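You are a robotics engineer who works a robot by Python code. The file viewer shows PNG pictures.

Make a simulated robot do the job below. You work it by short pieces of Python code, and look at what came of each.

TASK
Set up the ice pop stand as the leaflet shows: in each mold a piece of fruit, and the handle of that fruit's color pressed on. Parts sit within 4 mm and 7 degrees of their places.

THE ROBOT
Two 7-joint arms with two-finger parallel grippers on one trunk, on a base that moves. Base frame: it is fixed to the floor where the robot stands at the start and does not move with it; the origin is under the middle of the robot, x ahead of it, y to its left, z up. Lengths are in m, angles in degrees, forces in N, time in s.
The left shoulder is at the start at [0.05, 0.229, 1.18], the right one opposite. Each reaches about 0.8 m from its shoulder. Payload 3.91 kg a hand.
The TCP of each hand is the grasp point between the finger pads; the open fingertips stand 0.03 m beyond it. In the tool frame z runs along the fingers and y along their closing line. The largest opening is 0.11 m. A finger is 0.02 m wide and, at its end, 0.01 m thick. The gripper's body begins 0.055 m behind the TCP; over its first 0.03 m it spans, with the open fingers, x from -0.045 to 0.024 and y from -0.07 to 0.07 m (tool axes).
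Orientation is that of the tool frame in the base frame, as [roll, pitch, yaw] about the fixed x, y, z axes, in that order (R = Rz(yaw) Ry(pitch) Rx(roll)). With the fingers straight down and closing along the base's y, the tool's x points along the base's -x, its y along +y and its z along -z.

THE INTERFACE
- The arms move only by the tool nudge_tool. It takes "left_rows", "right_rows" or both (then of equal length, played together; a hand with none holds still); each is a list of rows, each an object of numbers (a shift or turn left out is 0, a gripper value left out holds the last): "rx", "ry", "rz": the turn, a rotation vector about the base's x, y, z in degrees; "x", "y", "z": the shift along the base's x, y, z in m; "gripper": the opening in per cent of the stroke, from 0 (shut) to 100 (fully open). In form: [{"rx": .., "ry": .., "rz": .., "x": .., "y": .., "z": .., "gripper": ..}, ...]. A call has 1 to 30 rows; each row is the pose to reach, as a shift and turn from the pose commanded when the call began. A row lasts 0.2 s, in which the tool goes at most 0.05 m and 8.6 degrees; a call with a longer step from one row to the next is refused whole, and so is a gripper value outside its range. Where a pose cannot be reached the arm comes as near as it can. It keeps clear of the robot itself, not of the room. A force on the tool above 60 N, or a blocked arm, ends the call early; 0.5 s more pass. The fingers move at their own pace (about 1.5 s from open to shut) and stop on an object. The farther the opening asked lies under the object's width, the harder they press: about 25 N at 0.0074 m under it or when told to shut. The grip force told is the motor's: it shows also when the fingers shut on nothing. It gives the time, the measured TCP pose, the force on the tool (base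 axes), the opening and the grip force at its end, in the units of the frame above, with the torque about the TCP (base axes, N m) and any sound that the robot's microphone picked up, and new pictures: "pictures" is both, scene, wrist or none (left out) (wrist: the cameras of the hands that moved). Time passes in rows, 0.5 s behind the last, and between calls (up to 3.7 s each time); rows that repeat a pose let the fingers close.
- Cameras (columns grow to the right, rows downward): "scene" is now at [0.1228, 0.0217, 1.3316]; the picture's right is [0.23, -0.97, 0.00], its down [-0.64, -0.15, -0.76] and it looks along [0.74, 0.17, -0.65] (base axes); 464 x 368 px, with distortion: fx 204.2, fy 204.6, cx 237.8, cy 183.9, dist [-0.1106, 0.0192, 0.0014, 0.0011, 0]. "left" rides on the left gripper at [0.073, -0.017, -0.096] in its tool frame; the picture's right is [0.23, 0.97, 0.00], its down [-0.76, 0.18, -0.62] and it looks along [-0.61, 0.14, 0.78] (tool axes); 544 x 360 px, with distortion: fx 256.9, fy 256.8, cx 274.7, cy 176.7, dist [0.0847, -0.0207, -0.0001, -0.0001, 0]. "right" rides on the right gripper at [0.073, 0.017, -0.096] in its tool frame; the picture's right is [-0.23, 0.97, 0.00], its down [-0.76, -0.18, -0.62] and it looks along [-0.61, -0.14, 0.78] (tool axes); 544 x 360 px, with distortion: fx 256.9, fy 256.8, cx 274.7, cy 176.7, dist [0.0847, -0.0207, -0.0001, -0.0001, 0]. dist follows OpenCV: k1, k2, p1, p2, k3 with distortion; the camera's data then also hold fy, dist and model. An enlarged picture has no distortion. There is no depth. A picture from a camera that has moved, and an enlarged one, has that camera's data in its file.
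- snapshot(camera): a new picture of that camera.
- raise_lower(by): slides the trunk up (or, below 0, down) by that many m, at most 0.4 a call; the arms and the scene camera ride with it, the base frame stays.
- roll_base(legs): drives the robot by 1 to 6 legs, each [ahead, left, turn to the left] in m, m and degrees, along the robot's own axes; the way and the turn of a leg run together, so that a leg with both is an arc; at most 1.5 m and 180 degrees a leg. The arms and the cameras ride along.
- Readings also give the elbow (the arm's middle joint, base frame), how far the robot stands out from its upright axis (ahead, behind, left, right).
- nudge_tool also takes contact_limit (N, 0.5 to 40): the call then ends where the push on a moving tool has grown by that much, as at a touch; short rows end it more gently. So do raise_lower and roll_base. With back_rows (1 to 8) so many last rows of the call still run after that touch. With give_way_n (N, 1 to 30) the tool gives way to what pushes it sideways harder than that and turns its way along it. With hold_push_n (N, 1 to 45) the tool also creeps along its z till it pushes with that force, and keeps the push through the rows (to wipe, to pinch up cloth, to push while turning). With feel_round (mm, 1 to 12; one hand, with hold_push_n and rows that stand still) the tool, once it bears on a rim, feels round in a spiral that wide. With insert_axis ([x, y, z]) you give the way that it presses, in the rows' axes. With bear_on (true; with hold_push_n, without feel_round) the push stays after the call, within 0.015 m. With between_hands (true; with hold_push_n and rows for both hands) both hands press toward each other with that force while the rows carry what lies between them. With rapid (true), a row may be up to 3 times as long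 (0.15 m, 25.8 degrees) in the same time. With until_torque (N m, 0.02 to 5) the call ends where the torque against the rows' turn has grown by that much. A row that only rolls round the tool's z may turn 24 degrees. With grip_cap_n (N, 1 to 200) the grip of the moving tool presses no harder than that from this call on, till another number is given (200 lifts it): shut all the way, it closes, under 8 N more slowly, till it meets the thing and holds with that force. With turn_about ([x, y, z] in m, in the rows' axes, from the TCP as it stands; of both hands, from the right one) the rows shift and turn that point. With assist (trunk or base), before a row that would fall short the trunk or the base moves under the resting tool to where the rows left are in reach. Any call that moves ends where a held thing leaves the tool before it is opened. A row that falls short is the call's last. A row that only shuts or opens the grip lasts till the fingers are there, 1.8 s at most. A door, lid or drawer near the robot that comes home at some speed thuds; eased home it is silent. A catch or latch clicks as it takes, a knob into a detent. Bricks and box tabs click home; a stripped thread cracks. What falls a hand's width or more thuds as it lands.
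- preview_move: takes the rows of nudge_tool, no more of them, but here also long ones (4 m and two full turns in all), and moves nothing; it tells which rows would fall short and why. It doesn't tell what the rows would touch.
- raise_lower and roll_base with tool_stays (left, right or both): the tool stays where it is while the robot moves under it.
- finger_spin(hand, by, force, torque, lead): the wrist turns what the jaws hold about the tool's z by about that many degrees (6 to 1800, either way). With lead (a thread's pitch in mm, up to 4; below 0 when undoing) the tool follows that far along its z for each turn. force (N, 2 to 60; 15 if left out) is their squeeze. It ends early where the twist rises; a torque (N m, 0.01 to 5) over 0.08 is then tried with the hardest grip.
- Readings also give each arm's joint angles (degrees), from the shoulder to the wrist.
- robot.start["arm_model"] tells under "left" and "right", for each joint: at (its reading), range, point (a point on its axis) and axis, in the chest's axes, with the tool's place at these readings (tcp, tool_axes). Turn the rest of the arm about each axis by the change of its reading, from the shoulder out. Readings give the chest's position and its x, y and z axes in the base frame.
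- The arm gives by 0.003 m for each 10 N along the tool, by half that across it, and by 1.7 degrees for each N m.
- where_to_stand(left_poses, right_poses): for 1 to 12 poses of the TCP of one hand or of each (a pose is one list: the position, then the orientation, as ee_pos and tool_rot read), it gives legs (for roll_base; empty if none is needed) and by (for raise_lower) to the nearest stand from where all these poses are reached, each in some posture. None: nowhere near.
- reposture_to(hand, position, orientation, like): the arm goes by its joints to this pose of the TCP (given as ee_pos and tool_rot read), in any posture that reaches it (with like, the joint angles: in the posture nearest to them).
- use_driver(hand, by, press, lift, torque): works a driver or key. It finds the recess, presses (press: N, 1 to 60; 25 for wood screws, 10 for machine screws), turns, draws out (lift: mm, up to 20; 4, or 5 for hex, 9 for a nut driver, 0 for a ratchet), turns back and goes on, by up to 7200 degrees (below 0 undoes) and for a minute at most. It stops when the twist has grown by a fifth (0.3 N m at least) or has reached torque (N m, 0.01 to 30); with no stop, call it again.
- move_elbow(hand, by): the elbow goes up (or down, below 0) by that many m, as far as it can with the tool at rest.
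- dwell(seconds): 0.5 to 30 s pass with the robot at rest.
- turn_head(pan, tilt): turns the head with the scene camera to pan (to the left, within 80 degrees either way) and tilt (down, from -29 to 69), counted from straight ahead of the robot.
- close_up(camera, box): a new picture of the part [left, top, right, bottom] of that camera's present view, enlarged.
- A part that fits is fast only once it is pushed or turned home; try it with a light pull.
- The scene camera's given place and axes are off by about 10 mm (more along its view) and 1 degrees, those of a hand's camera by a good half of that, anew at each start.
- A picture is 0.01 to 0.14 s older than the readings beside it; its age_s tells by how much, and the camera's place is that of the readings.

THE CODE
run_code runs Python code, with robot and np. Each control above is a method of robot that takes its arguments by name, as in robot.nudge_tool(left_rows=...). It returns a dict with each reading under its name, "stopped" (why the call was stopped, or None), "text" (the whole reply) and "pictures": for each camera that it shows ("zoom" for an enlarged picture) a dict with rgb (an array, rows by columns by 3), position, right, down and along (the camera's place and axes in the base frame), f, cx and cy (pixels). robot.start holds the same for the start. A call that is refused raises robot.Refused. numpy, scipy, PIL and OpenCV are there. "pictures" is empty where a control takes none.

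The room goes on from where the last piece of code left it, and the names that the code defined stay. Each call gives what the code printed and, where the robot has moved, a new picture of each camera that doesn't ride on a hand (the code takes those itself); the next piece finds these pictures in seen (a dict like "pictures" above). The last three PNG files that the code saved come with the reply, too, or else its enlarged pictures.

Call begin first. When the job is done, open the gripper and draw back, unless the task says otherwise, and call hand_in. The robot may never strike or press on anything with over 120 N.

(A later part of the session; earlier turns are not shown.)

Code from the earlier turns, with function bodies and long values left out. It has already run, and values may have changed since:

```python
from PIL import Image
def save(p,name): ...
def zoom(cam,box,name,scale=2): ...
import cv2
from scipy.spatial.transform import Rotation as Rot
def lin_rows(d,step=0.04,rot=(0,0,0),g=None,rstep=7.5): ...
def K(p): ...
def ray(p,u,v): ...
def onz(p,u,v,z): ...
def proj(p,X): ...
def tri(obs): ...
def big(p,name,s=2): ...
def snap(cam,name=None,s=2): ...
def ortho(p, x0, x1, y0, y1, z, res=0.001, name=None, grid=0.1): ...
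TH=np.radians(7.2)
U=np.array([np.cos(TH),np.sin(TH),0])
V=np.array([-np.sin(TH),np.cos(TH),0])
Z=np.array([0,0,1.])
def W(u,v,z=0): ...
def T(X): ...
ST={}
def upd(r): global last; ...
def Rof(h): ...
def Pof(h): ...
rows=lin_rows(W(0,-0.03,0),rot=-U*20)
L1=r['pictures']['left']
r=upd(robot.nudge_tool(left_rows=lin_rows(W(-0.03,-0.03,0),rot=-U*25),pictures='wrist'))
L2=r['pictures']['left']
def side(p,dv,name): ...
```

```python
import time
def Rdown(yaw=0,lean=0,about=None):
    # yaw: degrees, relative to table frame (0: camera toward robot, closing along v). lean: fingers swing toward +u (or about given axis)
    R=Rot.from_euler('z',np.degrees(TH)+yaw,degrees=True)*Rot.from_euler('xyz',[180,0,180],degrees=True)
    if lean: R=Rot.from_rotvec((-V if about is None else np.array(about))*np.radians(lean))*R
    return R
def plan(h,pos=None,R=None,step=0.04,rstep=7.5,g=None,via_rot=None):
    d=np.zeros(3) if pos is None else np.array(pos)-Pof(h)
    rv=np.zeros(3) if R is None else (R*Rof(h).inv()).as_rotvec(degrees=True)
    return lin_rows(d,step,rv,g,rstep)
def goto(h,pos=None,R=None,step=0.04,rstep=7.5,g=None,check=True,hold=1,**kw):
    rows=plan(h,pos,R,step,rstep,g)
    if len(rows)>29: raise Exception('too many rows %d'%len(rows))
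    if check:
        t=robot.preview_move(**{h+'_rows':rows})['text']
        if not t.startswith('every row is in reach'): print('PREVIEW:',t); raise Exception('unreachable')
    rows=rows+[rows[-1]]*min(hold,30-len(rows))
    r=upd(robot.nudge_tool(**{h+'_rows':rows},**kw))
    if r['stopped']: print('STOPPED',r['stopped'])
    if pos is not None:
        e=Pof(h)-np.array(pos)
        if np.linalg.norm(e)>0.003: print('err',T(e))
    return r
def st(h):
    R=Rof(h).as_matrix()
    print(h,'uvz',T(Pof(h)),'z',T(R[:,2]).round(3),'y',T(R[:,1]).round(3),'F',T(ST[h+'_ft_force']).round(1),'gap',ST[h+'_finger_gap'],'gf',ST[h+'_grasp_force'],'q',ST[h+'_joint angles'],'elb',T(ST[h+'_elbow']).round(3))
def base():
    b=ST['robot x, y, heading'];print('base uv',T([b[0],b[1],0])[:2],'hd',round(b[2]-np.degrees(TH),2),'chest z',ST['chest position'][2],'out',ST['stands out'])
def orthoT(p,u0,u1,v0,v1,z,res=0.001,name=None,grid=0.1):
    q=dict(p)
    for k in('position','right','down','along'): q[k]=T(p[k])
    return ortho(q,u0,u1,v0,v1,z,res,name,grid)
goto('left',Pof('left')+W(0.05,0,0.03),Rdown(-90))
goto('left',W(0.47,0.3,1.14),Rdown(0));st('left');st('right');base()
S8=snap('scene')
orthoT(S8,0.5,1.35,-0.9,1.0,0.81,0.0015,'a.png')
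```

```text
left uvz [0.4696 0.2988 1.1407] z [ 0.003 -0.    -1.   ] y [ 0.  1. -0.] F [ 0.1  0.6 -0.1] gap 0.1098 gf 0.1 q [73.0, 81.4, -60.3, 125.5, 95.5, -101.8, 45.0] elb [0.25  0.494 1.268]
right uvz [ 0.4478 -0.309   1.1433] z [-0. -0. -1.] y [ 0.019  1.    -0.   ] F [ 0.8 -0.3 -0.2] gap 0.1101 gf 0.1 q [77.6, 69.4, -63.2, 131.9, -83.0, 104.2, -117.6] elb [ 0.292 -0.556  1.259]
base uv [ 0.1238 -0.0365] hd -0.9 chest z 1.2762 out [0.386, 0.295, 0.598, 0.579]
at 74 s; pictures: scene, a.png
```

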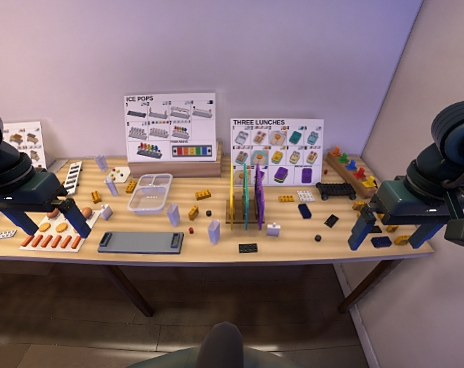

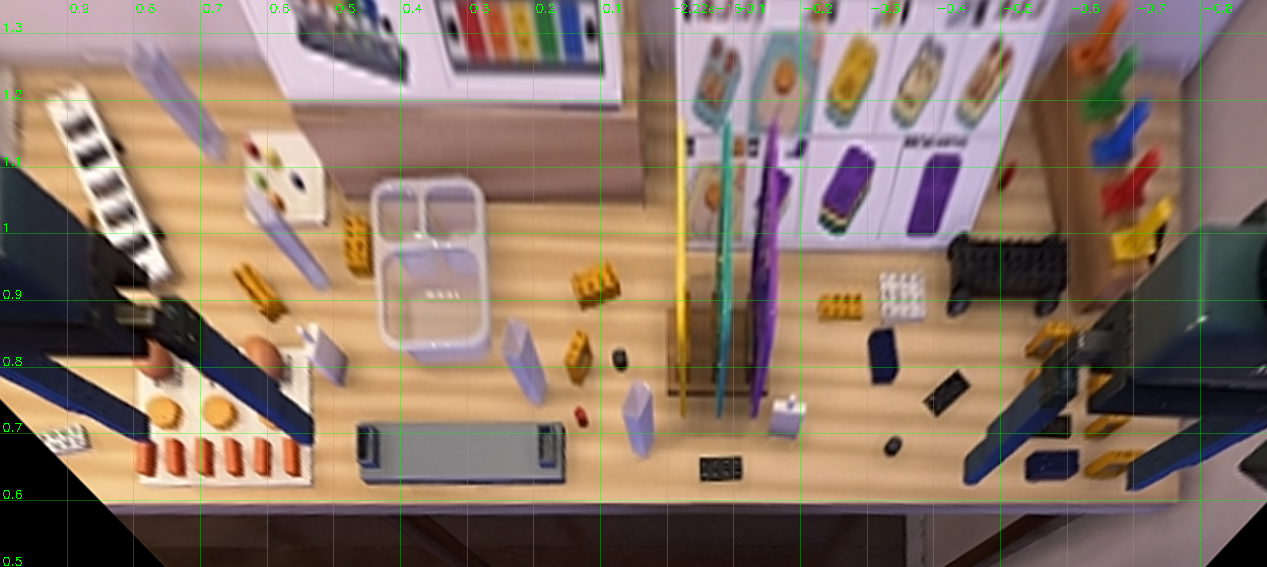

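```python
def drive(u,v,hd=0,**kw):
    b=ST['robot x, y, heading'];ax=np.array(ST['chest axes']);h=np.degrees(np.arctan2(ax[0,1],ax[0,0]))
    d=W(u,v)-np.array([b[0],b[1],0]);dh=np.degrees(TH)+hd-h
    legs=[]
    if abs(dh)>2.5:
        legs.append([0,0,float(dh)]);h+=dh;dh=0
    hm=np.radians(h+dh/2)
    a=d[0]*np.cos(hm)+d[1]*np.sin(hm);l=-d[0]*np.sin(hm)+d[1]*np.cos(hm)
    if np.hypot(a,l)>0.004: legs.append([float(a),float(l),float(dh)])
    r=upd(robot.roll_base(legs=legs,**kw))
    if r['stopped']: print('STOPPED',r['stopped'])
    base(); return r
drive(0.33,0.28)
t=time.time();p=snap('scene');print(time.time()-t)
t=time.time();q=robot.close_up(camera='scene',box=[180,90,300,180])['pictures']['zoom'];print(time.time()-t)
print({k:v for k,v in p.items() if k!='rgb'});print({k:v for k,v in q.items() if k!='rgb'})
big(q,'a.png')
q=zoom('scene',[160,220,320,320],'b.png')
st('left');st('right')
```

```text
base uv [0.3305 0.2797] hd -0.3 chest z 1.2764 out [0.386, 0.295, 0.598, 0.579]
0.5844638347625732
0.49613165855407715
{'position': array([0.4187, 0.3352, 1.4292]), 'right': array([ 0.1206, -0.9927,  0.0002]), 'down': array([-0.6374, -0.0775, -0.7666]), 'along': array([ 0.761 ,  0.0923, -0.6421]), 'f': 204.2, 'cx': 237.8, 'cy': 183.9, 'fy': 204.6, 'dist': array([-0.1106,  0.0192,  0.0014,  0.0011,  0.    ]), 'model': 'radial', 'age_s': 0.051}
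{'position': array([0.4187, 0.3352, 1.4292]), 'right': array([ 0.1206, -0.9927,  0.0002]), 'down': array([-0.6374, -0.0775, -0.7666]), 'along': array([ 0.761 ,  0.0923, -0.6421]), 'f': 762.5, 'cx': 223.8, 'cy': 375.4, 'age_s': 0.051}
left uvz [0.6732 0.6209 1.1409] z [ 0.004 -0.002 -1.   ] y [-0.009  1.    -0.002] F [0.8 0.2 0.9] gap 0.1098 gf 0.1 q [73.1, 81.3, -60.2, 125.6, 95.6, -101.8, 45.1] elb [0.447 0.812 1.268]
right uvz [0.6558 0.0139 1.143 ] z [-0. -0. -1.] y [ 0.007  1.    -0.   ] F [ 0.8 -0.4 -0.5] gap 0.1101 gf 0.0 q [77.6, 69.4, -63.2, 131.9, -83.0, 104.2, -117.6] elb [ 0.503 -0.234  1.257]
at 77 s; pictures: scene, a.png, b.png
```

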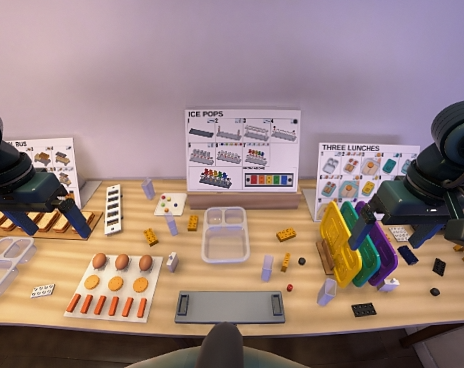

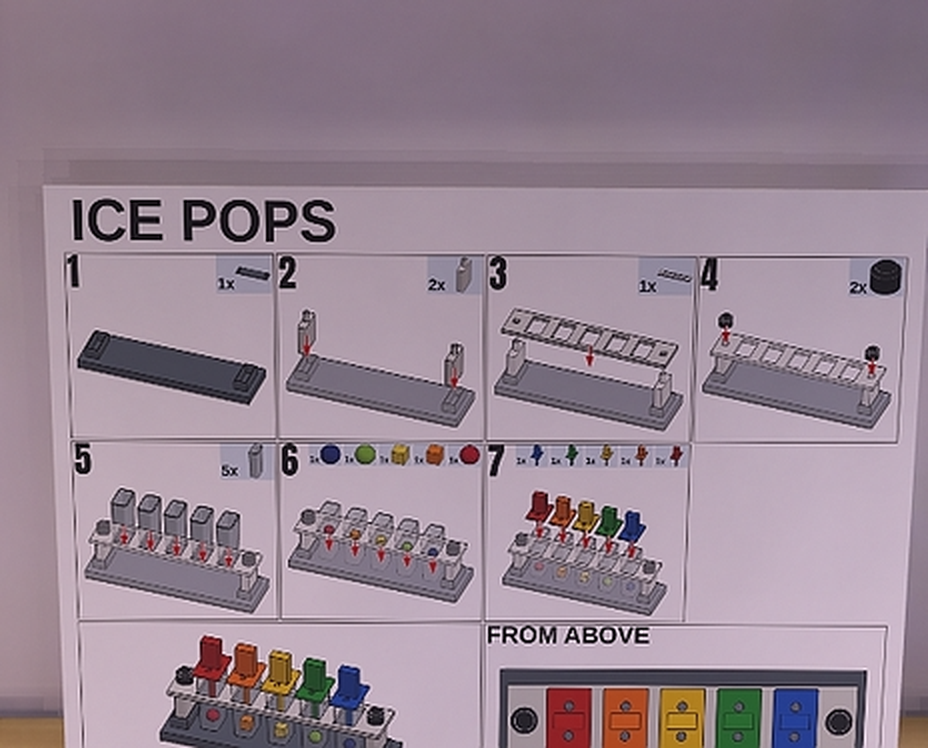

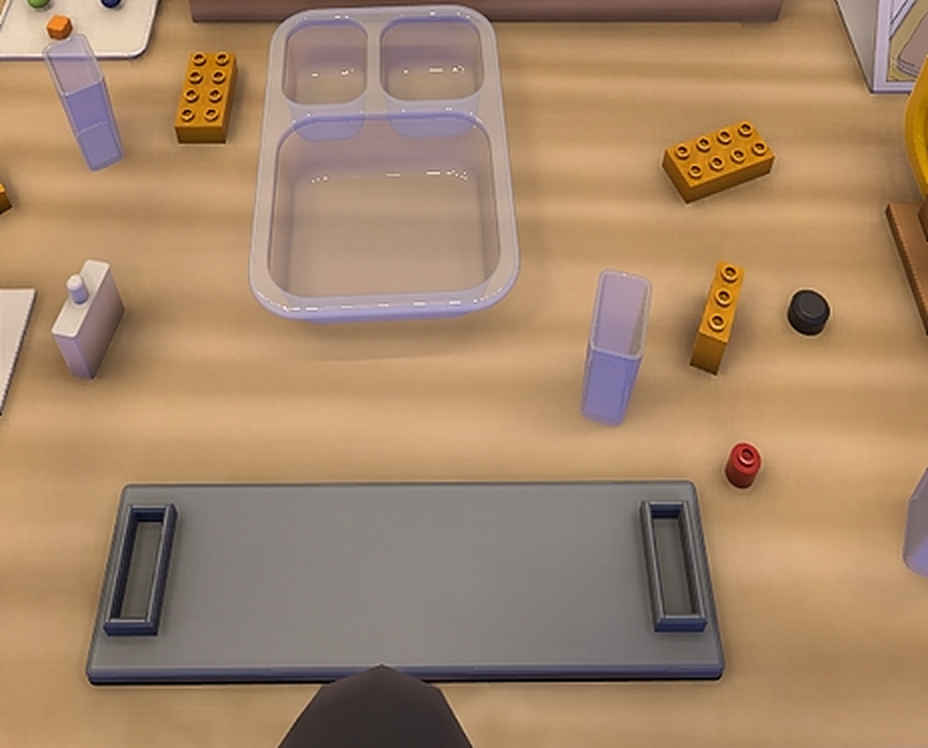

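```python
MOUNT={'left':np.array([0.073,-0.017,-0.096]),'right':np.array([0.073,0.017,-0.096])}
def lookat(h,C,X,roll,ang=27):
    d=np.array(X)-np.array(C);d/=np.linalg.norm(d)
    side=np.cross(Z,d);side/=np.linalg.norm(side)   # tool y (left)
    up=np.cross(d,side)
    a=np.radians(ang)
    z=d*np.cos(a)-up*np.sin(a); x=np.cross(side,z)
    R=Rot.from_rotvec(d*np.radians(roll))*Rot.from_matrix(np.stack([x,side,z],1))
    return np.array(C)-R.apply(MOUNT[h]),R
def boxof(p,pts,m=4):
    uv=proj(p,pts);H,Wd=p['rgb'].shape[:2]
    l,t=np.maximum(uv.min(0)-m,0);r_,b=np.minimum(uv.max(0)+m,[Wd,H])
    return [int(l),int(t),int(r_),int(b)]
LEAF=[W(1.07,0.48,0.88),W(1.07,0.08,0.88),W(1.16,0.48,1.15),W(1.16,0.08,1.15)]
LC=np.mean(LEAF,0)
CAL=[]
def capleaf(cam):
    p=snap(cam);b=boxof(p,LEAF)
    l,t,r_,bt=b;mx=(l+r_)//2;my=(t+bt)//2
    zs=[robot.close_up(camera=cam,box=bb)['pictures']['zoom'] for bb in([l,t,mx,my],[mx,t,r_,my],[l,my,mx,bt],[mx,my,r_,bt])]
    CAL.append(dict(cam=cam,p=p,zs=zs,tcp=Pof(cam) if cam!='scene' else None,R=Rof(cam) if cam!='scene' else None))
capleaf('scene')
def calposes(h,lst):
    for (u,v,z,roll) in lst:
        P,R=lookat(h,W(u,v,z),LC,roll)
        if P[2]<1.04 or T(P)[0]>0.93: print('skip low',T(P)); continue
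        try: goto(h,P,R,hold=2)
        except Exception as e: print('skip',(u,v,z,roll),e); continue
        capleaf(h); st(h)
calposes('left',[(0.68,0.5,1.2,0),(0.72,0.5,1.2,45),(0.70,0.35,1.2,60),(0.70,0.3,1.22,0)])
big(CAL[-1]['p'],'a.png');big(CAL[-2]['p'],'b.png');big(CAL[-1]['zs'][0],'c.png')
```

```text
left uvz [0.7941 0.46   1.1784] z [ 0.598 -0.3   -0.743] y [0.453 0.892 0.005] F [ 0.4 -0.9  0.2] gap 0.1098 gf 0.0 q [72.2, 61.2, -60.0, 128.5, 66.0, -73.2, 38.8] elb [0.546 0.774 1.236]
left uvz [0.8216 0.4408 1.1805] z [ 0.77  -0.066 -0.635] y [0.579 0.491 0.651] F [0.  0.  0.7] gap 0.1098 gf 0.0 q [79.0, 50.8, -72.2, 129.0, 42.6, -84.4, 12.7] elb [0.592 0.737 1.242]
left uvz [0.8159 0.3195 1.176 ] z [ 0.78   0.266 -0.566] y [0.428 0.432 0.794] F [ 0.1 -0.8  0.4] gap 0.1098 gf 0.0 q [89.8, 15.1, -89.0, 112.3, 37.3, -112.0, 30.6] elb [0.688 0.568 1.276]
left uvz [0.8143 0.3104 1.1856] z [ 0.596 -0.026 -0.803] y [ 0.044  0.999 -0.   ] F [ 0.2 -0.4  0.4] gap 0.1098 gf 0.1 q [88.5, 22.8, -77.1, 111.3, 56.3, -97.3, 80.1] elb [0.676 0.609 1.275]
at 85 s; pictures: scene, a.png, b.png, c.png
```

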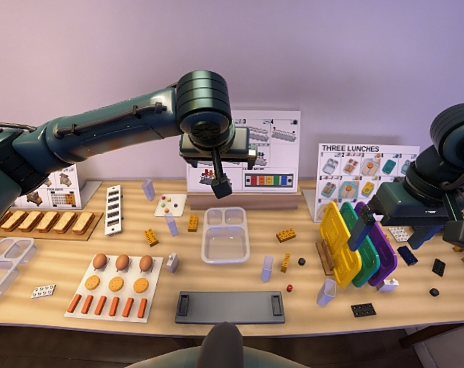

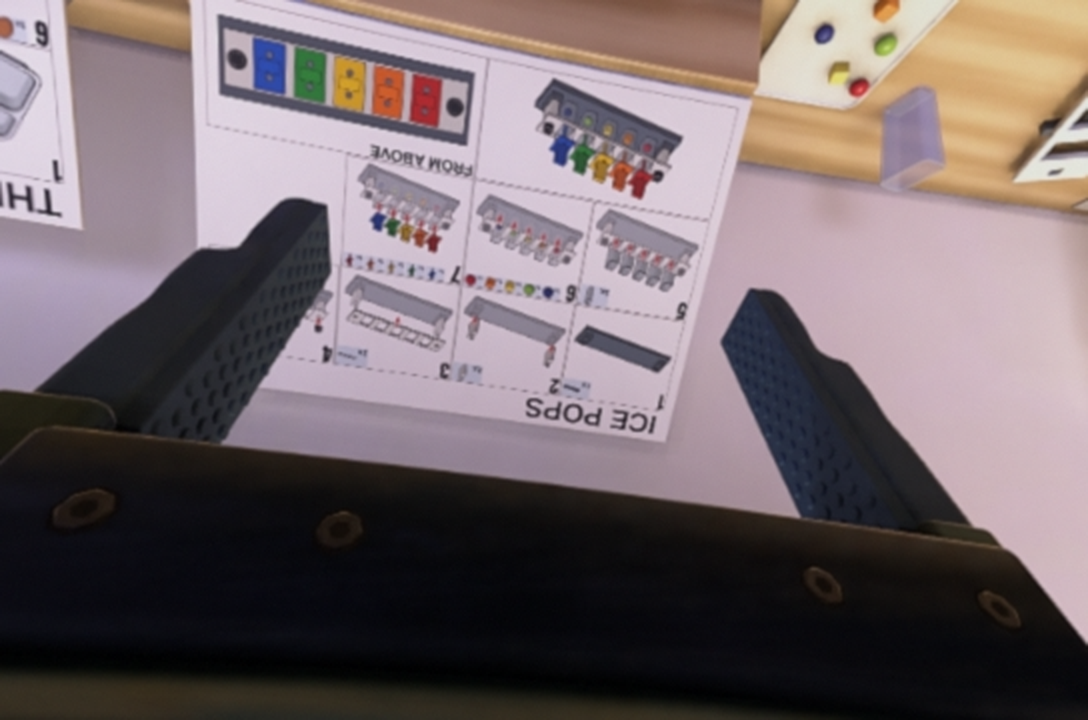

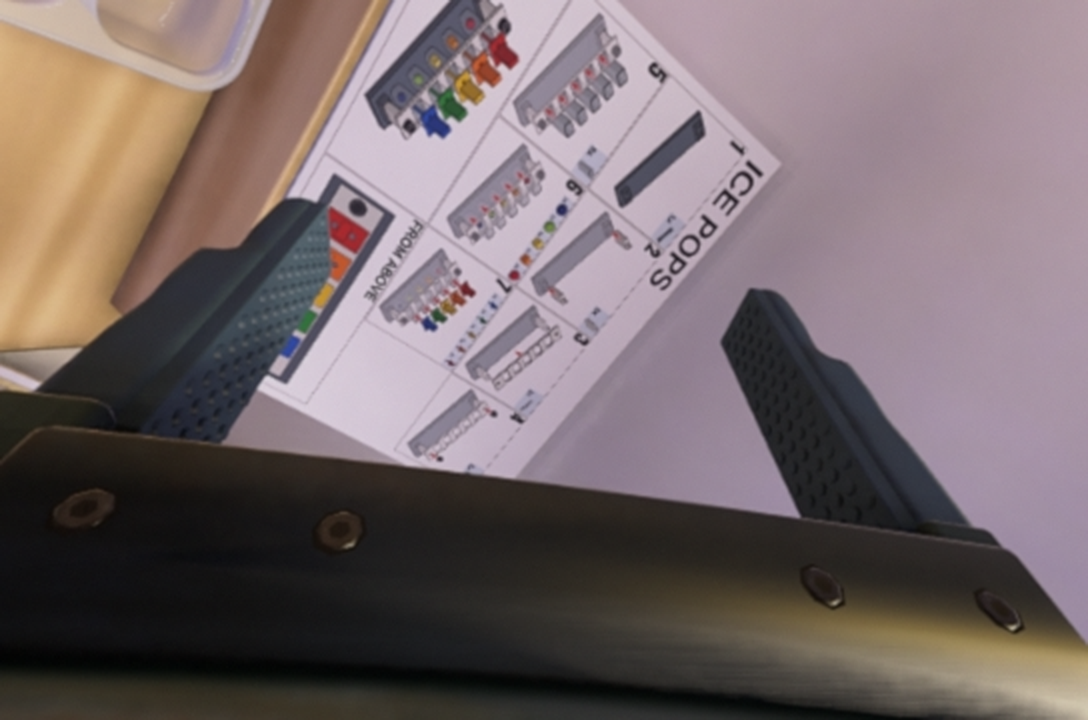

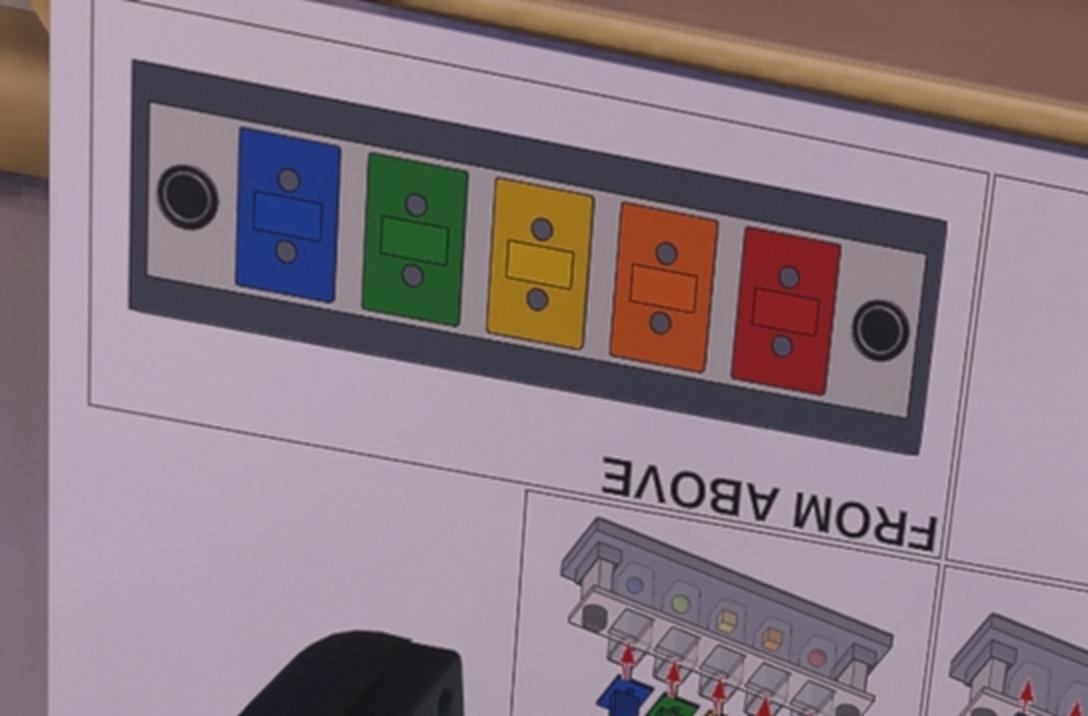

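```python
calposes('left',[(0.72,0.32,1.22,-45),(0.74,0.4,1.22,-85),(0.78,0.55,1.22,-45),(0.8,0.62,1.15,0),(0.74,0.45,1.08,10),(0.78,0.4,1.12,70),(0.80,0.4,1.3,30),(0.82,0.42,1.36,0),(0.78,0.25,1.25,-20)])
goto('left',W(0.68,0.62,1.14),Rdown(0))
calposes('right',[(0.68,0.06,1.22,0),(0.72,0.06,1.22,-45),(0.70,0.2,1.2,-60),(0.70,0.26,1.22,0),(0.72,0.24,1.22,45),(0.74,0.16,1.22,85),(0.78,0.02,1.22,45),(0.8,-0.04,1.18,0),(0.74,0.14,1.1,-10),(0.78,0.16,1.14,-70),(0.80,0.16,1.3,-30),(0.82,0.14,1.36,0),(0.78,0.3,1.25,20)])
goto('right',W(0.66,-0.04,1.14),Rdown(0))
for pan,tilt in[(25,35),(-25,35),(0,20),(0,45)]:
    upd(robot.turn_head(pan=pan,tilt=tilt));capleaf('scene')
print(len(CAL))
```

```text
err [ 0.0014  0.0026 -0.0006]
left uvz [0.8305 0.3389 1.1678] z [ 0.609 -0.386 -0.693] y [-0.252  0.734 -0.63 ] F [-0.4  0.7  0. ] gap 0.1098 gf 0.0 q [71.3, 37.8, -64.0, 118.6, 51.9, -75.0, 104.0] elb [0.627 0.684 1.201]
left uvz [0.8406 0.3906 1.1545] z [ 0.602 -0.665 -0.442] y [-0.409  0.218 -0.886] F [-0.6  0.3  0.1] gap 0.1098 gf 0.0 q [51.9, 53.2, -51.6, 118.5, 62.8, -42.4, 110.4] elb [0.548 0.748 1.165]
left uvz [0.8804 0.5027 1.17  ] z [ 0.312 -0.668 -0.676] y [ 0.207  0.742 -0.637] F [-0.4  0.1  0.8] gap 0.1098 gf 0.0 q [64.5, 54.7, -49.4, 91.3, 102.5, -69.8, 23.8] elb [0.564 0.755 1.203]
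left uvz [0.8951 0.5443 1.1366] z [ 0.499 -0.532 -0.685] y [0.733 0.68  0.006] F [ 0.1 -0.1  0.7] gap 0.1098 gf 0.1 q [58.8, 60.0, -49.8, 95.8, 90.9, -59.0, -20.6] elb [0.534 0.769 1.201]
left uvz [0.857  0.4104 1.0868] z [ 0.769 -0.267 -0.581] y [0.435 0.885 0.168] F [-0.3 -0.4 -0.1] gap 0.1098 gf 0.0 q [50.1, 45.6, -59.2, 119.7, 26.7, -64.5, 38.2] elb [0.564 0.718 1.137]
left uvz [0.8887 0.346  1.1097] z [ 0.911  0.128 -0.392] y [0.357 0.231 0.905] F [-0.6  0.9  0.1] gap 0.1098 gf 0.0 q [69.1, 24.2, -83.7, 107.6, 4.3, -91.5, 7.3] elb [0.659 0.616 1.176]
err [-0.0033  0.     -0.0012]
left uvz [0.8992 0.3653 1.2429] z [ 0.478  0.052 -0.877] y [0.614 0.695 0.376] F [-0.3 -0.2 -0.4] gap 0.1098 gf 0.1 q [85.0, 17.2, -57.2, 86.2, 53.2, -108.6, 8.3] elb [0.683 0.579 1.26 ]
left uvz [0.9172 0.3932 1.2884] z [ 0.254 -0.12  -0.96 ] y [ 0.427  0.904 -0.   ] F [0.1 0.7 0.5] gap 0.1098 gf 0.1 q [96.5, 19.3, -61.1, 66.6, 76.7, -105.7, 19.6] elb [0.678 0.595 1.319]
left uvz [0.8804 0.2841 1.194 ] z [ 0.493 -0.11  -0.863] y [-0.279  0.919 -0.277] F [ 0.8 -0.1 -0.8] gap 0.1098 gf 0.0 q [82.8, 14.2, -65.4, 90.0, 56.3, -95.8, 87.2] elb [0.687 0.566 1.246]
err [ 0.0043 -0.0015 -0.0017]
err [0.0012 0.0021 0.0024]
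right uvz [0.7939 0.1001 1.1962] z [ 0.58   0.29  -0.762] y [-0.451  0.893 -0.004] F [-1.1 -0.9  0. ] gap 0.1101 gf 0.0 q [75.0, 59.0, -59.5, 126.3, -110.5, 76.5, -142.5] elb [ 0.55  -0.21   1.244]
right uvz [0.8228 0.1198 1.1949] z [ 0.749  0.048 -0.661] y [-0.599  0.474 -0.645] F [-0.3 -0.2 -0.4] gap 0.1101 gf 0.0 q [82.6, 49.0, -73.0, 126.9, -133.2, 85.9, -169.2] elb [ 0.595 -0.169  1.257]
err [-0.0025 -0.0019 -0.001 ]
right uvz [0.8124 0.2305 1.1747] z [ 0.785 -0.249 -0.567] y [-0.433  0.435 -0.79 ] F [-0.1  0.4 -0.1] gap 0.1101 gf 0.1 q [101.9, 16.0, -99.8, 114.5, -132.6, 103.1, -140.8] elb [ 0.674 -0.019  1.338]
right uvz [0.818  0.2488 1.1876] z [ 0.592  0.033 -0.805] y [-0.056  0.998 -0.   ] F [ 0.2 -0.2  0.6] gap 0.1101 gf 0.1 q [93.3, 22.9, -81.9, 110.0, -120.2, 92.9, -99.3] elb [ 0.672 -0.051  1.298]
right uvz [0.8294 0.2221 1.1675] z [ 0.611  0.377 -0.696] y [0.255 0.738 0.624] F [ 0.8 -0.5 -0.7] gap 0.1101 gf 0.0 q [76.9, 38.2, -70.7, 117.9, -126.7, 71.7, -73.1] elb [ 0.631 -0.125  1.226]
right uvz [0.8403 0.1688 1.1509] z [ 0.598  0.664 -0.448] y [0.413 0.223 0.883] F [-0.2  0.5 -0.4] gap 0.1101 gf 0.0 q [57.9, 54.6, -59.7, 117.7, -116.8, 38.5, -67.4] elb [ 0.55  -0.192  1.181]
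right uvz [0.8821 0.0667 1.1732] z [ 0.325  0.664 -0.673] y [-0.191  0.743  0.641] F [-0.6 -0.1 -0.3] gap 0.1101 gf 0.0 q [70.0, 54.8, -57.3, 91.2, -75.3, 65.7, -154.8] elb [ 0.563 -0.193  1.222]
PREVIEW: right hand would fall short: row 4, 5, 6, 7 (row 4: joint 7 at its end (1 is at the shoulder); short by 0.004 m and 4.0 degrees; another posture of the arm reaches the last pose; with assist the robot looks for a place from which the rows are in reach)
skip (0.8, -0.04, 1.18, 0) unreachable
right uvz [0.86   0.1682 1.1   ] z [ 0.756  0.195 -0.624] y [-0.378  0.909 -0.174] F [0.9 0.5 0. ] gap 0.1101 gf 0.2 q [68.8, 42.7, -77.2, 117.5, -149.5, 68.9, -128.8] elb [ 0.606 -0.147  1.194]
err [-0.0019  0.0024 -0.0031]
right uvz [0.886  0.2163 1.1196] z [ 0.887 -0.137 -0.442] y [-0.408  0.218 -0.886] F [0.4 0.6 0.7] gap 0.1101 gf 0.0 q [96.8, 19.7, -111.4, 107.0, -153.2, 85.0, -151.1] elb [ 0.675 -0.038  1.308]
right uvz [0.9028 0.1948 1.2454] z [ 0.483 -0.06  -0.874] y [-0.611  0.692 -0.385] F [-0.2 -0.2  0.8] gap 0.1101 gf 0.0 q [108.2, 22.5, -90.6, 84.9, -100.9, 87.2, -163.3] elb [ 0.66  -0.049  1.366]
right uvz [0.9135 0.1665 1.2879] z [ 0.254  0.128 -0.959] y [-0.431  0.902  0.007] F [-0.1  0.1  0.6] gap 0.1101 gf 0.0 q [108.0, 22.5, -82.7, 67.0, -85.3, 93.6, -159.7] elb [ 0.656 -0.05   1.367]
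right uvz [0.8845 0.2696 1.1949] z [ 0.494  0.123 -0.861] y [0.257 0.925 0.28 ] F [ 0.1 -0.2 -0.3] gap 0.1101 gf 0.1 q [100.8, 18.4, -88.9, 89.1, -105.7, 78.1, -88.0] elb [ 0.674 -0.032  1.33 ]
30
at 134 s; pictures: scene, 281_zoom.png, 282_zoom.png, 283_zoom.png
```

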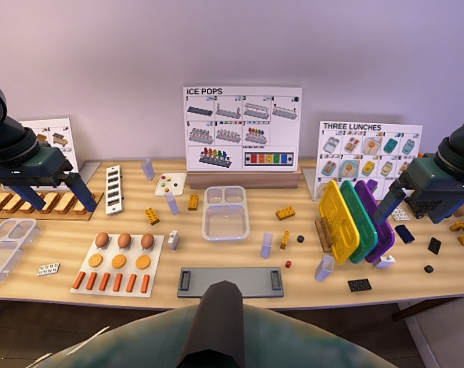

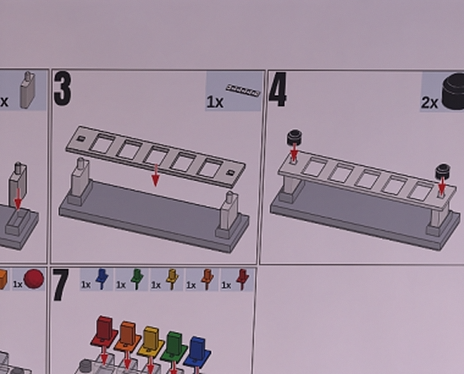

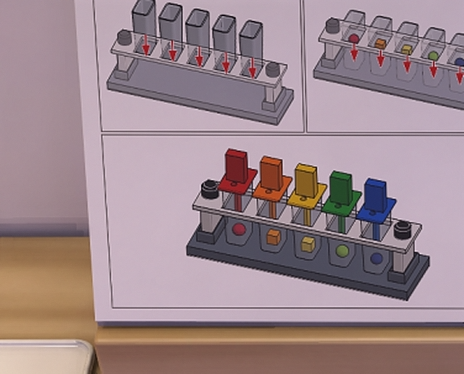

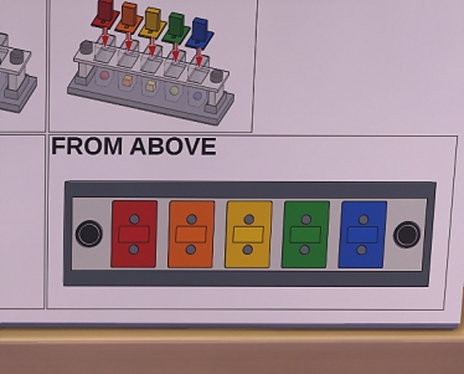

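```python
from scipy.optimize import least_squares
O0=np.array(LEAF[2]);E1=-V;E2=(np.array(LEAF[0])-O0);Lh=np.linalg.norm(E2);E2=E2/Lh
RES=0.0004
aa,bb=np.meshgrid(np.arange(-0.03,0.43,RES),np.arange(-0.03,Lh+0.03,RES))
PP=O0+aa.reshape(-1,1)*E1+bb.reshape(-1,1)*E2
def axes(p): return np.stack([p['right'],p['down'],p['along']],1)
def rect(c):
    out=np.zeros(aa.shape,'u1')
    for q in c['zs']:
        X=(PP-q['position'])@axes(q);u=(X[:,0]/X[:,2]*q['f']+q['cx']).reshape(aa.shape).astype('f4');v=(X[:,1]/X[:,2]*q['f']+q['cy']).reshape(aa.shape).astype('f4')
        g=cv2.cvtColor(q['rgb'],cv2.COLOR_RGB2GRAY)
        m=(u>1)&(v>1)&(u<g.shape[1]-2)&(v<g.shape[0]-2)
        out[m]=cv2.remap(g,u,v,cv2.INTER_CUBIC)[m]
    return out
sift=cv2.SIFT_create(4000)
RECT=[rect(c) for c in CAL]
KP=[sift.detectAndCompute(i,None) for i in RECT]
ref=len(CAL)-1
bf=cv2.BFMatcher();OBS=[]
for i,c in enumerate(CAL):
    if i==ref:
        a=np.array([k.pt for k in KP[ref][0]]);a=a[(a[:,0]>150)&(a[:,0]<1000)&(a[:,1]>100)&(a[:,1]<700)];b=a.copy()
    else:
        m=[x for x,y in bf.knnMatch(KP[ref][1],KP[i][1],k=2) if x.distance<0.75*y.distance]
        a=np.array([KP[ref][0][x.queryIdx].pt for x in m]);b=np.array([KP[i][0][x.trainIdx].pt for x in m])
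        H,inl=cv2.findHomography(a,b,cv2.RANSAC,1.5);inl=inl[:,0]>0;a=a[inl];b=b[inl]
        H,_=cv2.findHomography(a,b,0);b2=cv2.perspectiveTransform(a[None],H)[0];print(i,c['cam'],len(a),np.std(b2-b).round(2),end='; ');b=b2
    idx=np.random.RandomState(0).choice(len(a),40,replace=len(a)<40);a=a[idx]*RES-0.03;b=b[idx]*RES-0.03
    X=(O0+b[:,:1]*E1+b[:,1:]*E2-c['zs'][0]['position'])@axes(c['zs'][0])
    OBS.append((a,X[:,:2]/X[:,2:]))
Image.fromarray(RECT[ref]).save('a.png');Image.fromarray(RECT[3]).save('b.png')
CAMS=['left','right','scene']
def resid(x,full=False):
    D=x[:18].reshape(3,6);pl=x[18:29];Pn=x[29:].reshape(-1,6);out=[]
    for i,c in enumerate(CAL):
        a,n=OBS[i];k=CAMS.index(c['cam'])
        X=(O0+pl[:3]+a[:,:1]*(E1+pl[3:6])+a[:,1:]*(E2+pl[6:9])-O0)/(1+a@pl[9:11])[:,None]+O0
        q=c['zs'][0];A=axes(q)@Rot.from_rotvec(D[k,:3]+Pn[i,:3]).as_matrix();C=q['position']+axes(q)@(D[k,3:]+Pn[i,3:])
        Y=(X-C)@A;out.append(((Y[:,:2]/Y[:,2:])-n).ravel()/0.0006)
    out.append((Pn/np.array([.0017]*3+[.0007]*3)).ravel());out.append((D/np.array([.02]*3+[.01]*3)).ravel())
    return np.concatenate(out)
sol=least_squares(resid,np.zeros(29+6*len(CAL)),x_scale=0.001,method='lm')
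x=sol.x;D=x[:18].reshape(3,6);cov=np.linalg.inv(sol.jac.T@sol.jac);sd=np.sqrt(np.diag(cov))[:18].reshape(3,6)
sc=np.array([57.3]*3+[1000]*3)
print();print(D*sc);print(sd*sc);Pn=x[29:].reshape(-1,6);print(Pn.std(0)*sc, np.std(sol.fun[:80*len(CAL)]));print((Pn*sc).round(2))
```

```text
0 scene 881 0.36; 1 left 466 0.42; 2 left 415 0.42; 3 left 454 0.4; 4 left 513 0.38; 5 left 435 0.42; 6 left 421 0.41; 7 left 328 0.45; 8 left 295 0.49; 9 left 415 0.4; 10 left 405 0.4; 11 left 467 0.41; 12 left 489 0.42; 13 left 440 0.42; 14 right 459 0.42; 15 right 382 0.44; 16 right 391 0.42; 17 right 494 0.41; 18 right 374 0.41; 19 right 419 0.42; 20 right 310 0.45; 21 right 434 0.44; 22 right 398 0.41; 23 right 422 0.43; 24 right 424 0.41; 25 right 435 0.4; 26 scene 660 0.31; 27 scene 672 0.39; 28 scene 927 0.36; 
[[ 0.0009  0.1072  1.0155  0.9344  0.4968  2.869 ]
 [ 0.2174  0.4577  0.6998 -4.9503 -6.6424 -9.7249]
 [-0.3508 -0.4775 -0.7773  5.8191  4.195   9.783 ]]
[[0.0436 0.0469 0.0621 0.3688 0.4009 0.968 ]
 [0.0442 0.0485 0.0631 0.3881 0.393  0.9926]
 [0.1031 0.0845 0.0724 0.9991 1.3088 1.672 ]]
[0.0442 0.0401 0.0514 0.4497 0.3398 0.5287] 0.09401172451391397
[[-0.01 -0.    0.03  0.07  0.12 -0.03]
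 [-0.05 -0.07  0.02 -0.76  0.64  0.58]
 [-0.01  0.02  0.08  0.75 -0.11 -0.74]
 [-0.03 -0.01  0.04  0.19  0.26 -0.16]
 [-0.03  0.01  0.03  0.05 -0.01  0.12]
 [-0.03 -0.01  0.06  0.24  0.6  -0.25]
 [-0.01 -0.02  0.02  0.02  0.13  0.56]
 [ 0.14  0.07  0.01  0.87 -0.61  0.17]
 [-0.01  0.04 -0.01 -0.09 -0.06  0.42]
 [ 0.04  0.04 -0.02 -0.7  -0.52  0.24]
 [-0.03  0.01 -0.05 -0.2  -0.85 -0.4 ]
 [-0.01 -0.02 -0.1   0.03  0.45 -1.13]
 [ 0.05 -0.07 -0.05 -0.8  -0.31 -0.3 ]
 [-0.02  0.01 -0.01  0.42  0.38  0.92]
 [ 0.05 -0.03 -0.02  0.14 -0.03  0.3 ]
 [-0.09  0.01 -0.02  0.23  0.36  0.21]
 [-0.04  0.03 -0.02  0.35  0.22  0.87]
 [ 0.04  0.05  0.04  0.35 -0.04 -0.35]
 [ 0.01 -0.02  0.05  0.18  0.43  0.02]
 [ 0.05  0.06  0.05  0.88  0.03  0.52]
 [ 0.05  0.03  0.    0.01 -0.45 -0.68]
 [ 0.02  0.01 -0.09 -0.89 -0.13 -0.74]
 [-0.02  0.03 -0.04 -0.12 -0.14 -0.82]
 [-0.07 -0.12 -0.08 -0.69 -0.12  1.02]
 [-0.   -0.05  0.16 -0.47 -0.33  0.17]
 [-0.01  0.   -0.03 -0.01  0.15 -0.56]
 [-0.01 -0.03 -0.02 -0.21  0.05 -0.16]
 [ 0.01  0.03 -0.    0.19 -0.08  0.03]
 [ 0.04  0.01  0.02 -0.06 -0.07 -0.07]
 [-0.03  0.   -0.03  0.03  0.    0.28]]
at 134 s; pictures: a.png, b.png
```

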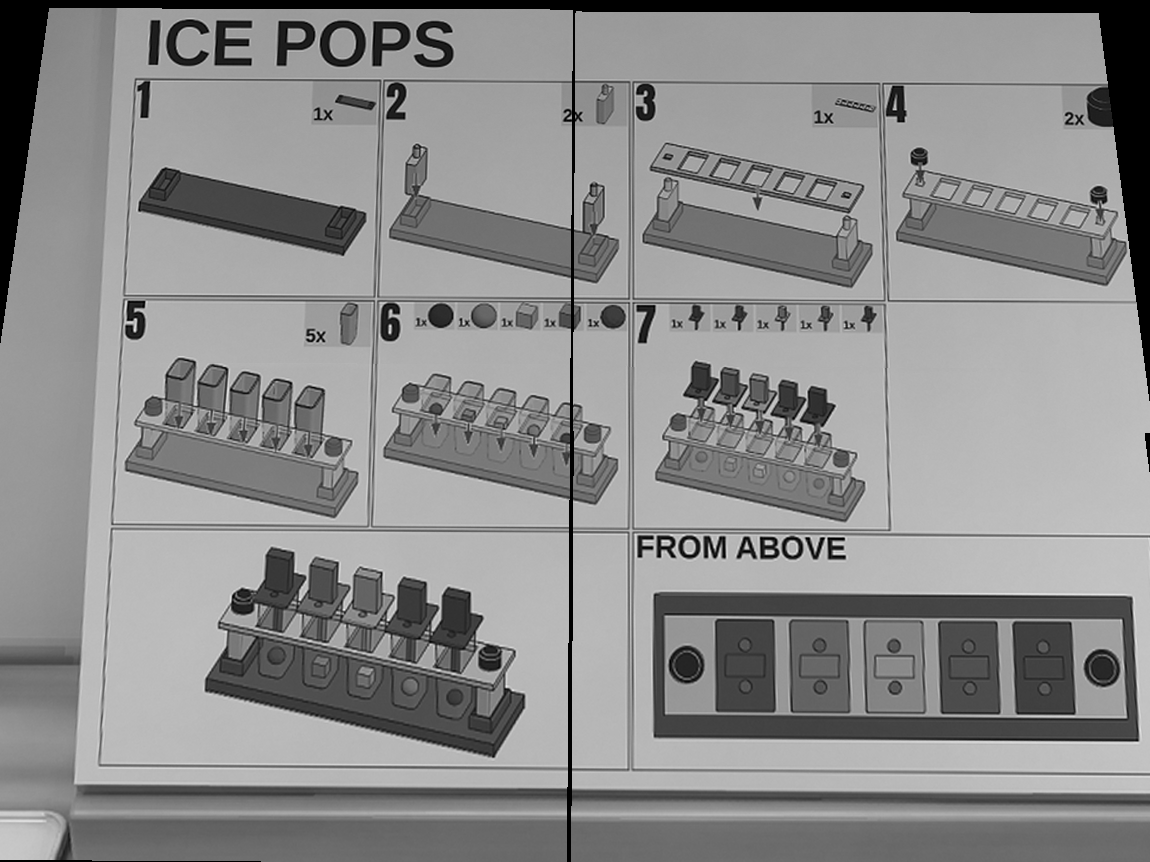

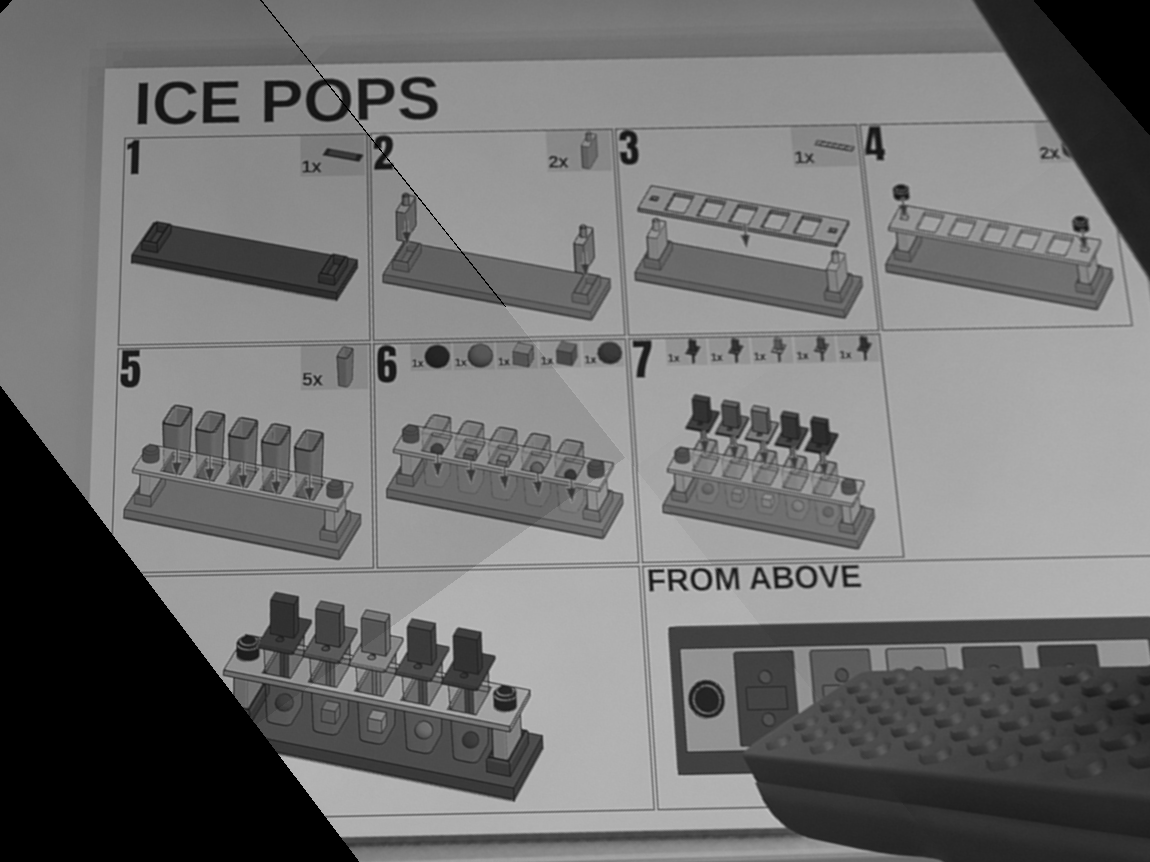

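```python
DC={c:D[i].copy() for i,c in enumerate(CAMS)}
def fix(p,cam):
    q=dict(p);A=axes(p);d=DC[cam];B=A@Rot.from_rotvec(d[:3]).as_matrix()
    q['position']=np.array(p['position'])+A@d[3:];q['right'],q['down'],q['along']=B.T;q['cam']=cam;q['raw']={k:p[k] for k in('position','right','down','along')}
    if cam!='scene': q['tcp']=Pof(cam);q['R']=Rof(cam);q['gap']=ST[cam+'_finger_gap']
    return q
def snap(cam,name=None,s=2):
    p=fix(robot.snapshot(camera=cam)['pictures'][cam],cam)
    if name: big(p,name,s)
    return p
def zoom(cam,box,name=None,scale=2):
    p=fix(robot.close_up(camera=cam,box=[int(b) for b in box])['pictures']['zoom'],cam)
    if name: big(p,name,scale)
    return p
def zoomat(cam,X,half,name=None,scale=2):
    # zoom on world point X with half-size in m
    p=snap(cam);H,Wd=p['rgb'].shape[:2];uv=proj(p,X)[0];dist=(np.array(X)-p['position'])@p['along']
    hh=max(half/dist*p['f'],H/12);hw=hh*Wd/H
    hh=min(hh,H/2);hw=min(hw,Wd/2)
    cx=np.clip(uv[0],hw,Wd-hw);cy=np.clip(uv[1],hh,H-hh)
    return zoom(cam,[cx-hw,cy-hh,cx+hw,cy+hh],name,scale)
def draw(p,polys,name,s=2,col=(0,255,0)):
    im=np.array(Image.fromarray(p['rgb']).resize((int(p['rgb'].shape[1]*s),int(p['rgb'].shape[0]*s)),Image.LANCZOS))
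    for i,pl in enumerate(polys):
        c=col
        if isinstance(pl,tuple): pl,c=pl
        uv=(proj(p,pl)+0.5)*s-0.5
        if len(uv)==1: cv2.drawMarker(im,tuple(np.round(uv[0]).astype(int).tolist()),c,cv2.MARKER_CROSS,12,1)
        else: cv2.polylines(im,[np.round(uv*16).astype(np.int32)],False,c,1,cv2.LINE_AA,4)
    if name: Image.fromarray(im).save(name)
    return im
def tool2w(p,X): return p['tcp']+p['R'].apply(X)
def w2tool(p,X): return p['R'].inv().apply(np.array(X)-p['tcp'])
def fingers(p):
    out=[]
    for s in(-1,1):
        y=s*p['gap']/2
        out.append(tool2w(p,[[.01,y,-.02],[.01,y,.03],[-.01,y,.03],[-.01,y,-.02]]))
    return out
def mosaic(ims,name,cols=2):
    h=max(i.shape[0] for i in ims);w=max(i.shape[1] for i in ims);rows=(len(ims)+cols-1)//cols
    M=np.zeros((h*rows,w*cols,3),'u1')
    for k,i in enumerate(ims): M[k//cols*h:k//cols*h+i.shape[0],k%cols*w:k%cols*w+i.shape[1]]=i
    Image.fromarray(M).save(name)
FZ={}
for h,nm in(('left','a.png'),('right','b.png')):
    ims=[];FZ[h]=[]
    for s in(-1,1):
        q=zoomat(h,Pof(h)+Rof(h).apply([0,s*0.055,0.022]),0.02);FZ[h].append(q)
        ims.append(draw(q,fingers(q),None,1.5))
    mosaic(ims,nm)
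```

```text
at 134 s; pictures: a.png, b.png
```

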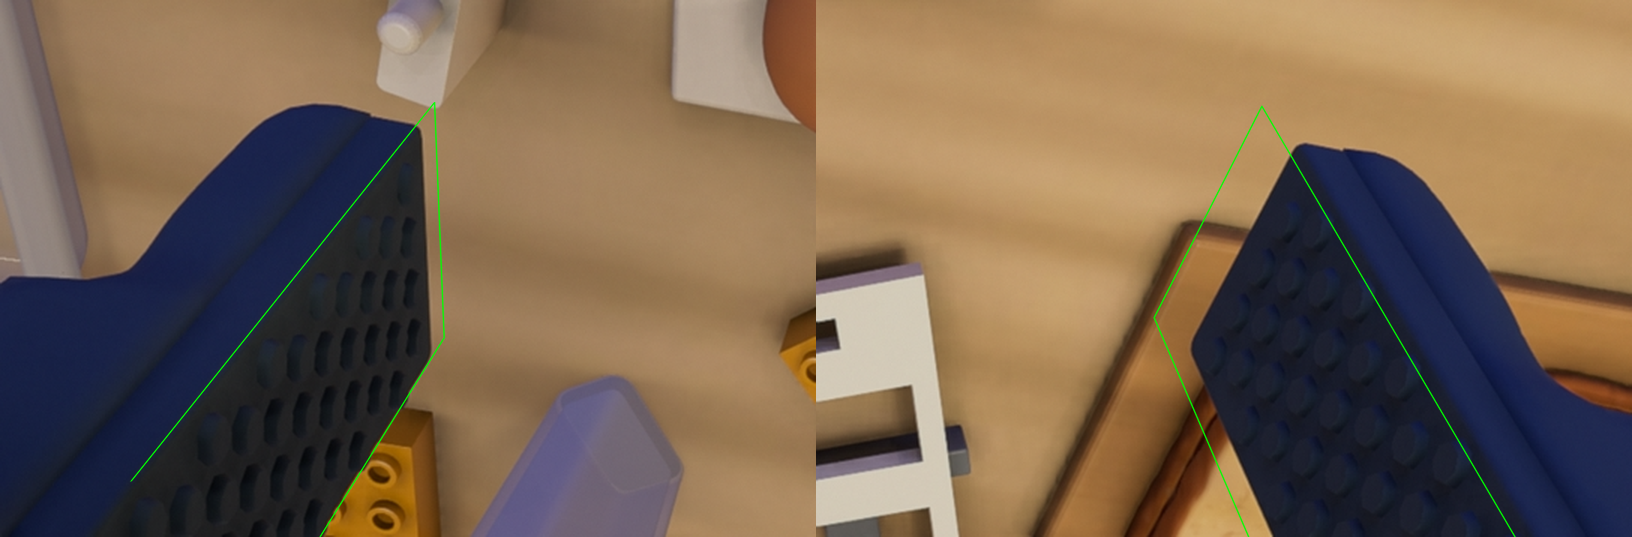

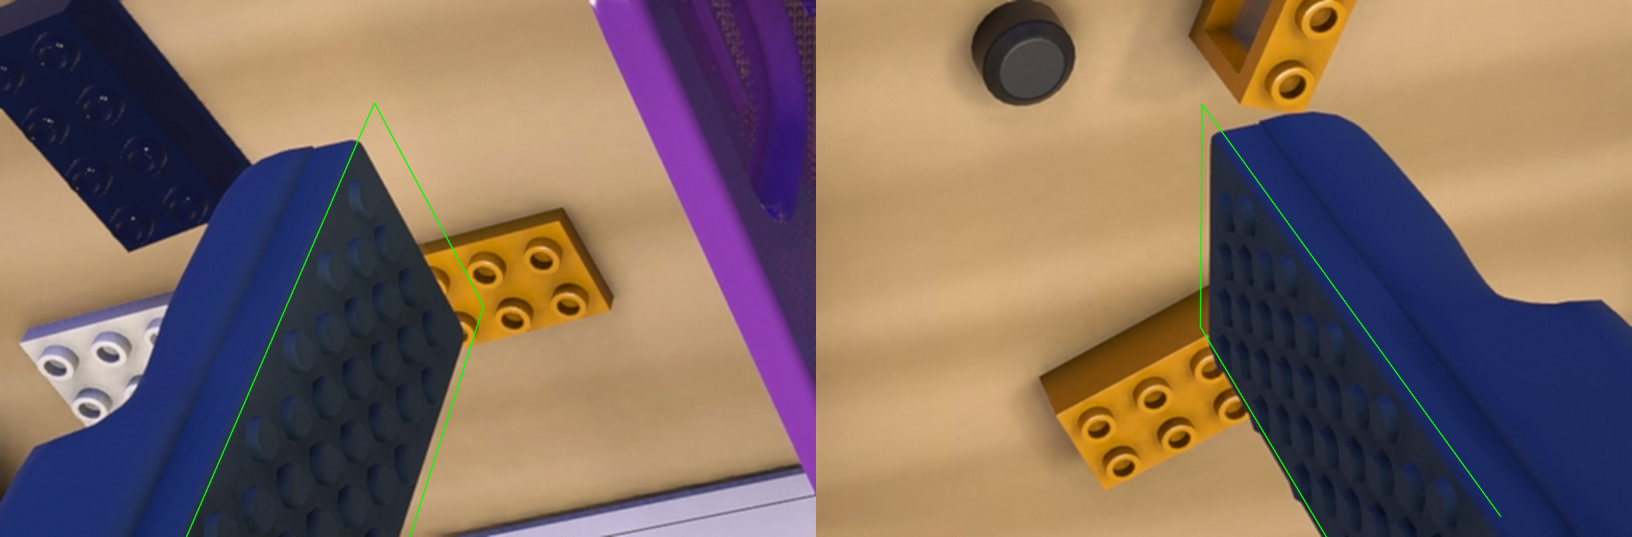

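```python
def px(u,v,s): return ((u+0.5)/s-0.5,(v+0.5)/s-0.5)
def tritool(obs):
    A=np.zeros((3,3));b=np.zeros(3);rs=[]
    for p,(u,v),sh in obs:
        o,w=ray(p,u,v);o=w2tool(p,o)-np.array([0,sh,0]);w=p['R'].inv().apply(w);M=np.eye(3)-np.outer(w,w);A+=M;b+=M@o;rs.append((o,M))
    X=np.linalg.solve(A,b);return X*1000,[round(float(np.linalg.norm(M@(X-o)))*1000,2) for o,M in rs]
for h,pts in(('left',[[(421,126),(482,143)],[(432,356),(374,350)]]),('right',[[(358,139),(395,135)],[(464,338),(393,340)]])):
    for a,b in pts:
        print(h,tritool([(FZ[h][0],px(*a,1.5),-0.055),(FZ[h][1],px(*b,1.5),0.055)]))
r=upd(robot.nudge_tool(left_rows=[dict(gripper=0)]*2,right_rows=[dict(gripper=0)]*2));st('left');st('right')
ims=[]
for h in('left','right'):
    q=zoomat(h,Pof(h)+Rof(h).apply([0,0,0.02]),0.02);FZ[h].append(q);ims.append(draw(q,fingers(q),None,1.5))
mosaic(ims,'a.png')
```

```text
left (array([10.4379,  0.8565, 24.5647]), [0.14, 0.14])
left (array([-8.6138,  0.8974, 24.4773]), [0.22, 0.22])
right (array([ 9.5408, -0.4907, 26.1167]), [0.01, 0.01])
right (array([-9.0732, -0.4542, 25.8954]), [0.49, 0.49])
left uvz [0.6848 0.6175 1.1387] z [ 0.003 -0.002 -1.   ] y [-0.002  1.    -0.002] F [-0.2 -0.2 -0.1] gap 0.0 gf 17.9 q [71.3, 78.8, -58.9, 123.5, 94.0, -102.3, 44.5] elb [0.461 0.811 1.262]
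right uvz [ 0.6608 -0.0408  1.1399] z [-0.    -0.003 -1.   ] y [ 0.002  1.    -0.003] F [-0.  -0.2 -0.2] gap 0.0 gf 19.8 q [97.3, 80.1, -86.4, 128.6, -82.3, 97.8, -131.3] elb [ 0.451 -0.253  1.285]
at 136 s; pictures: scene, a.png
```

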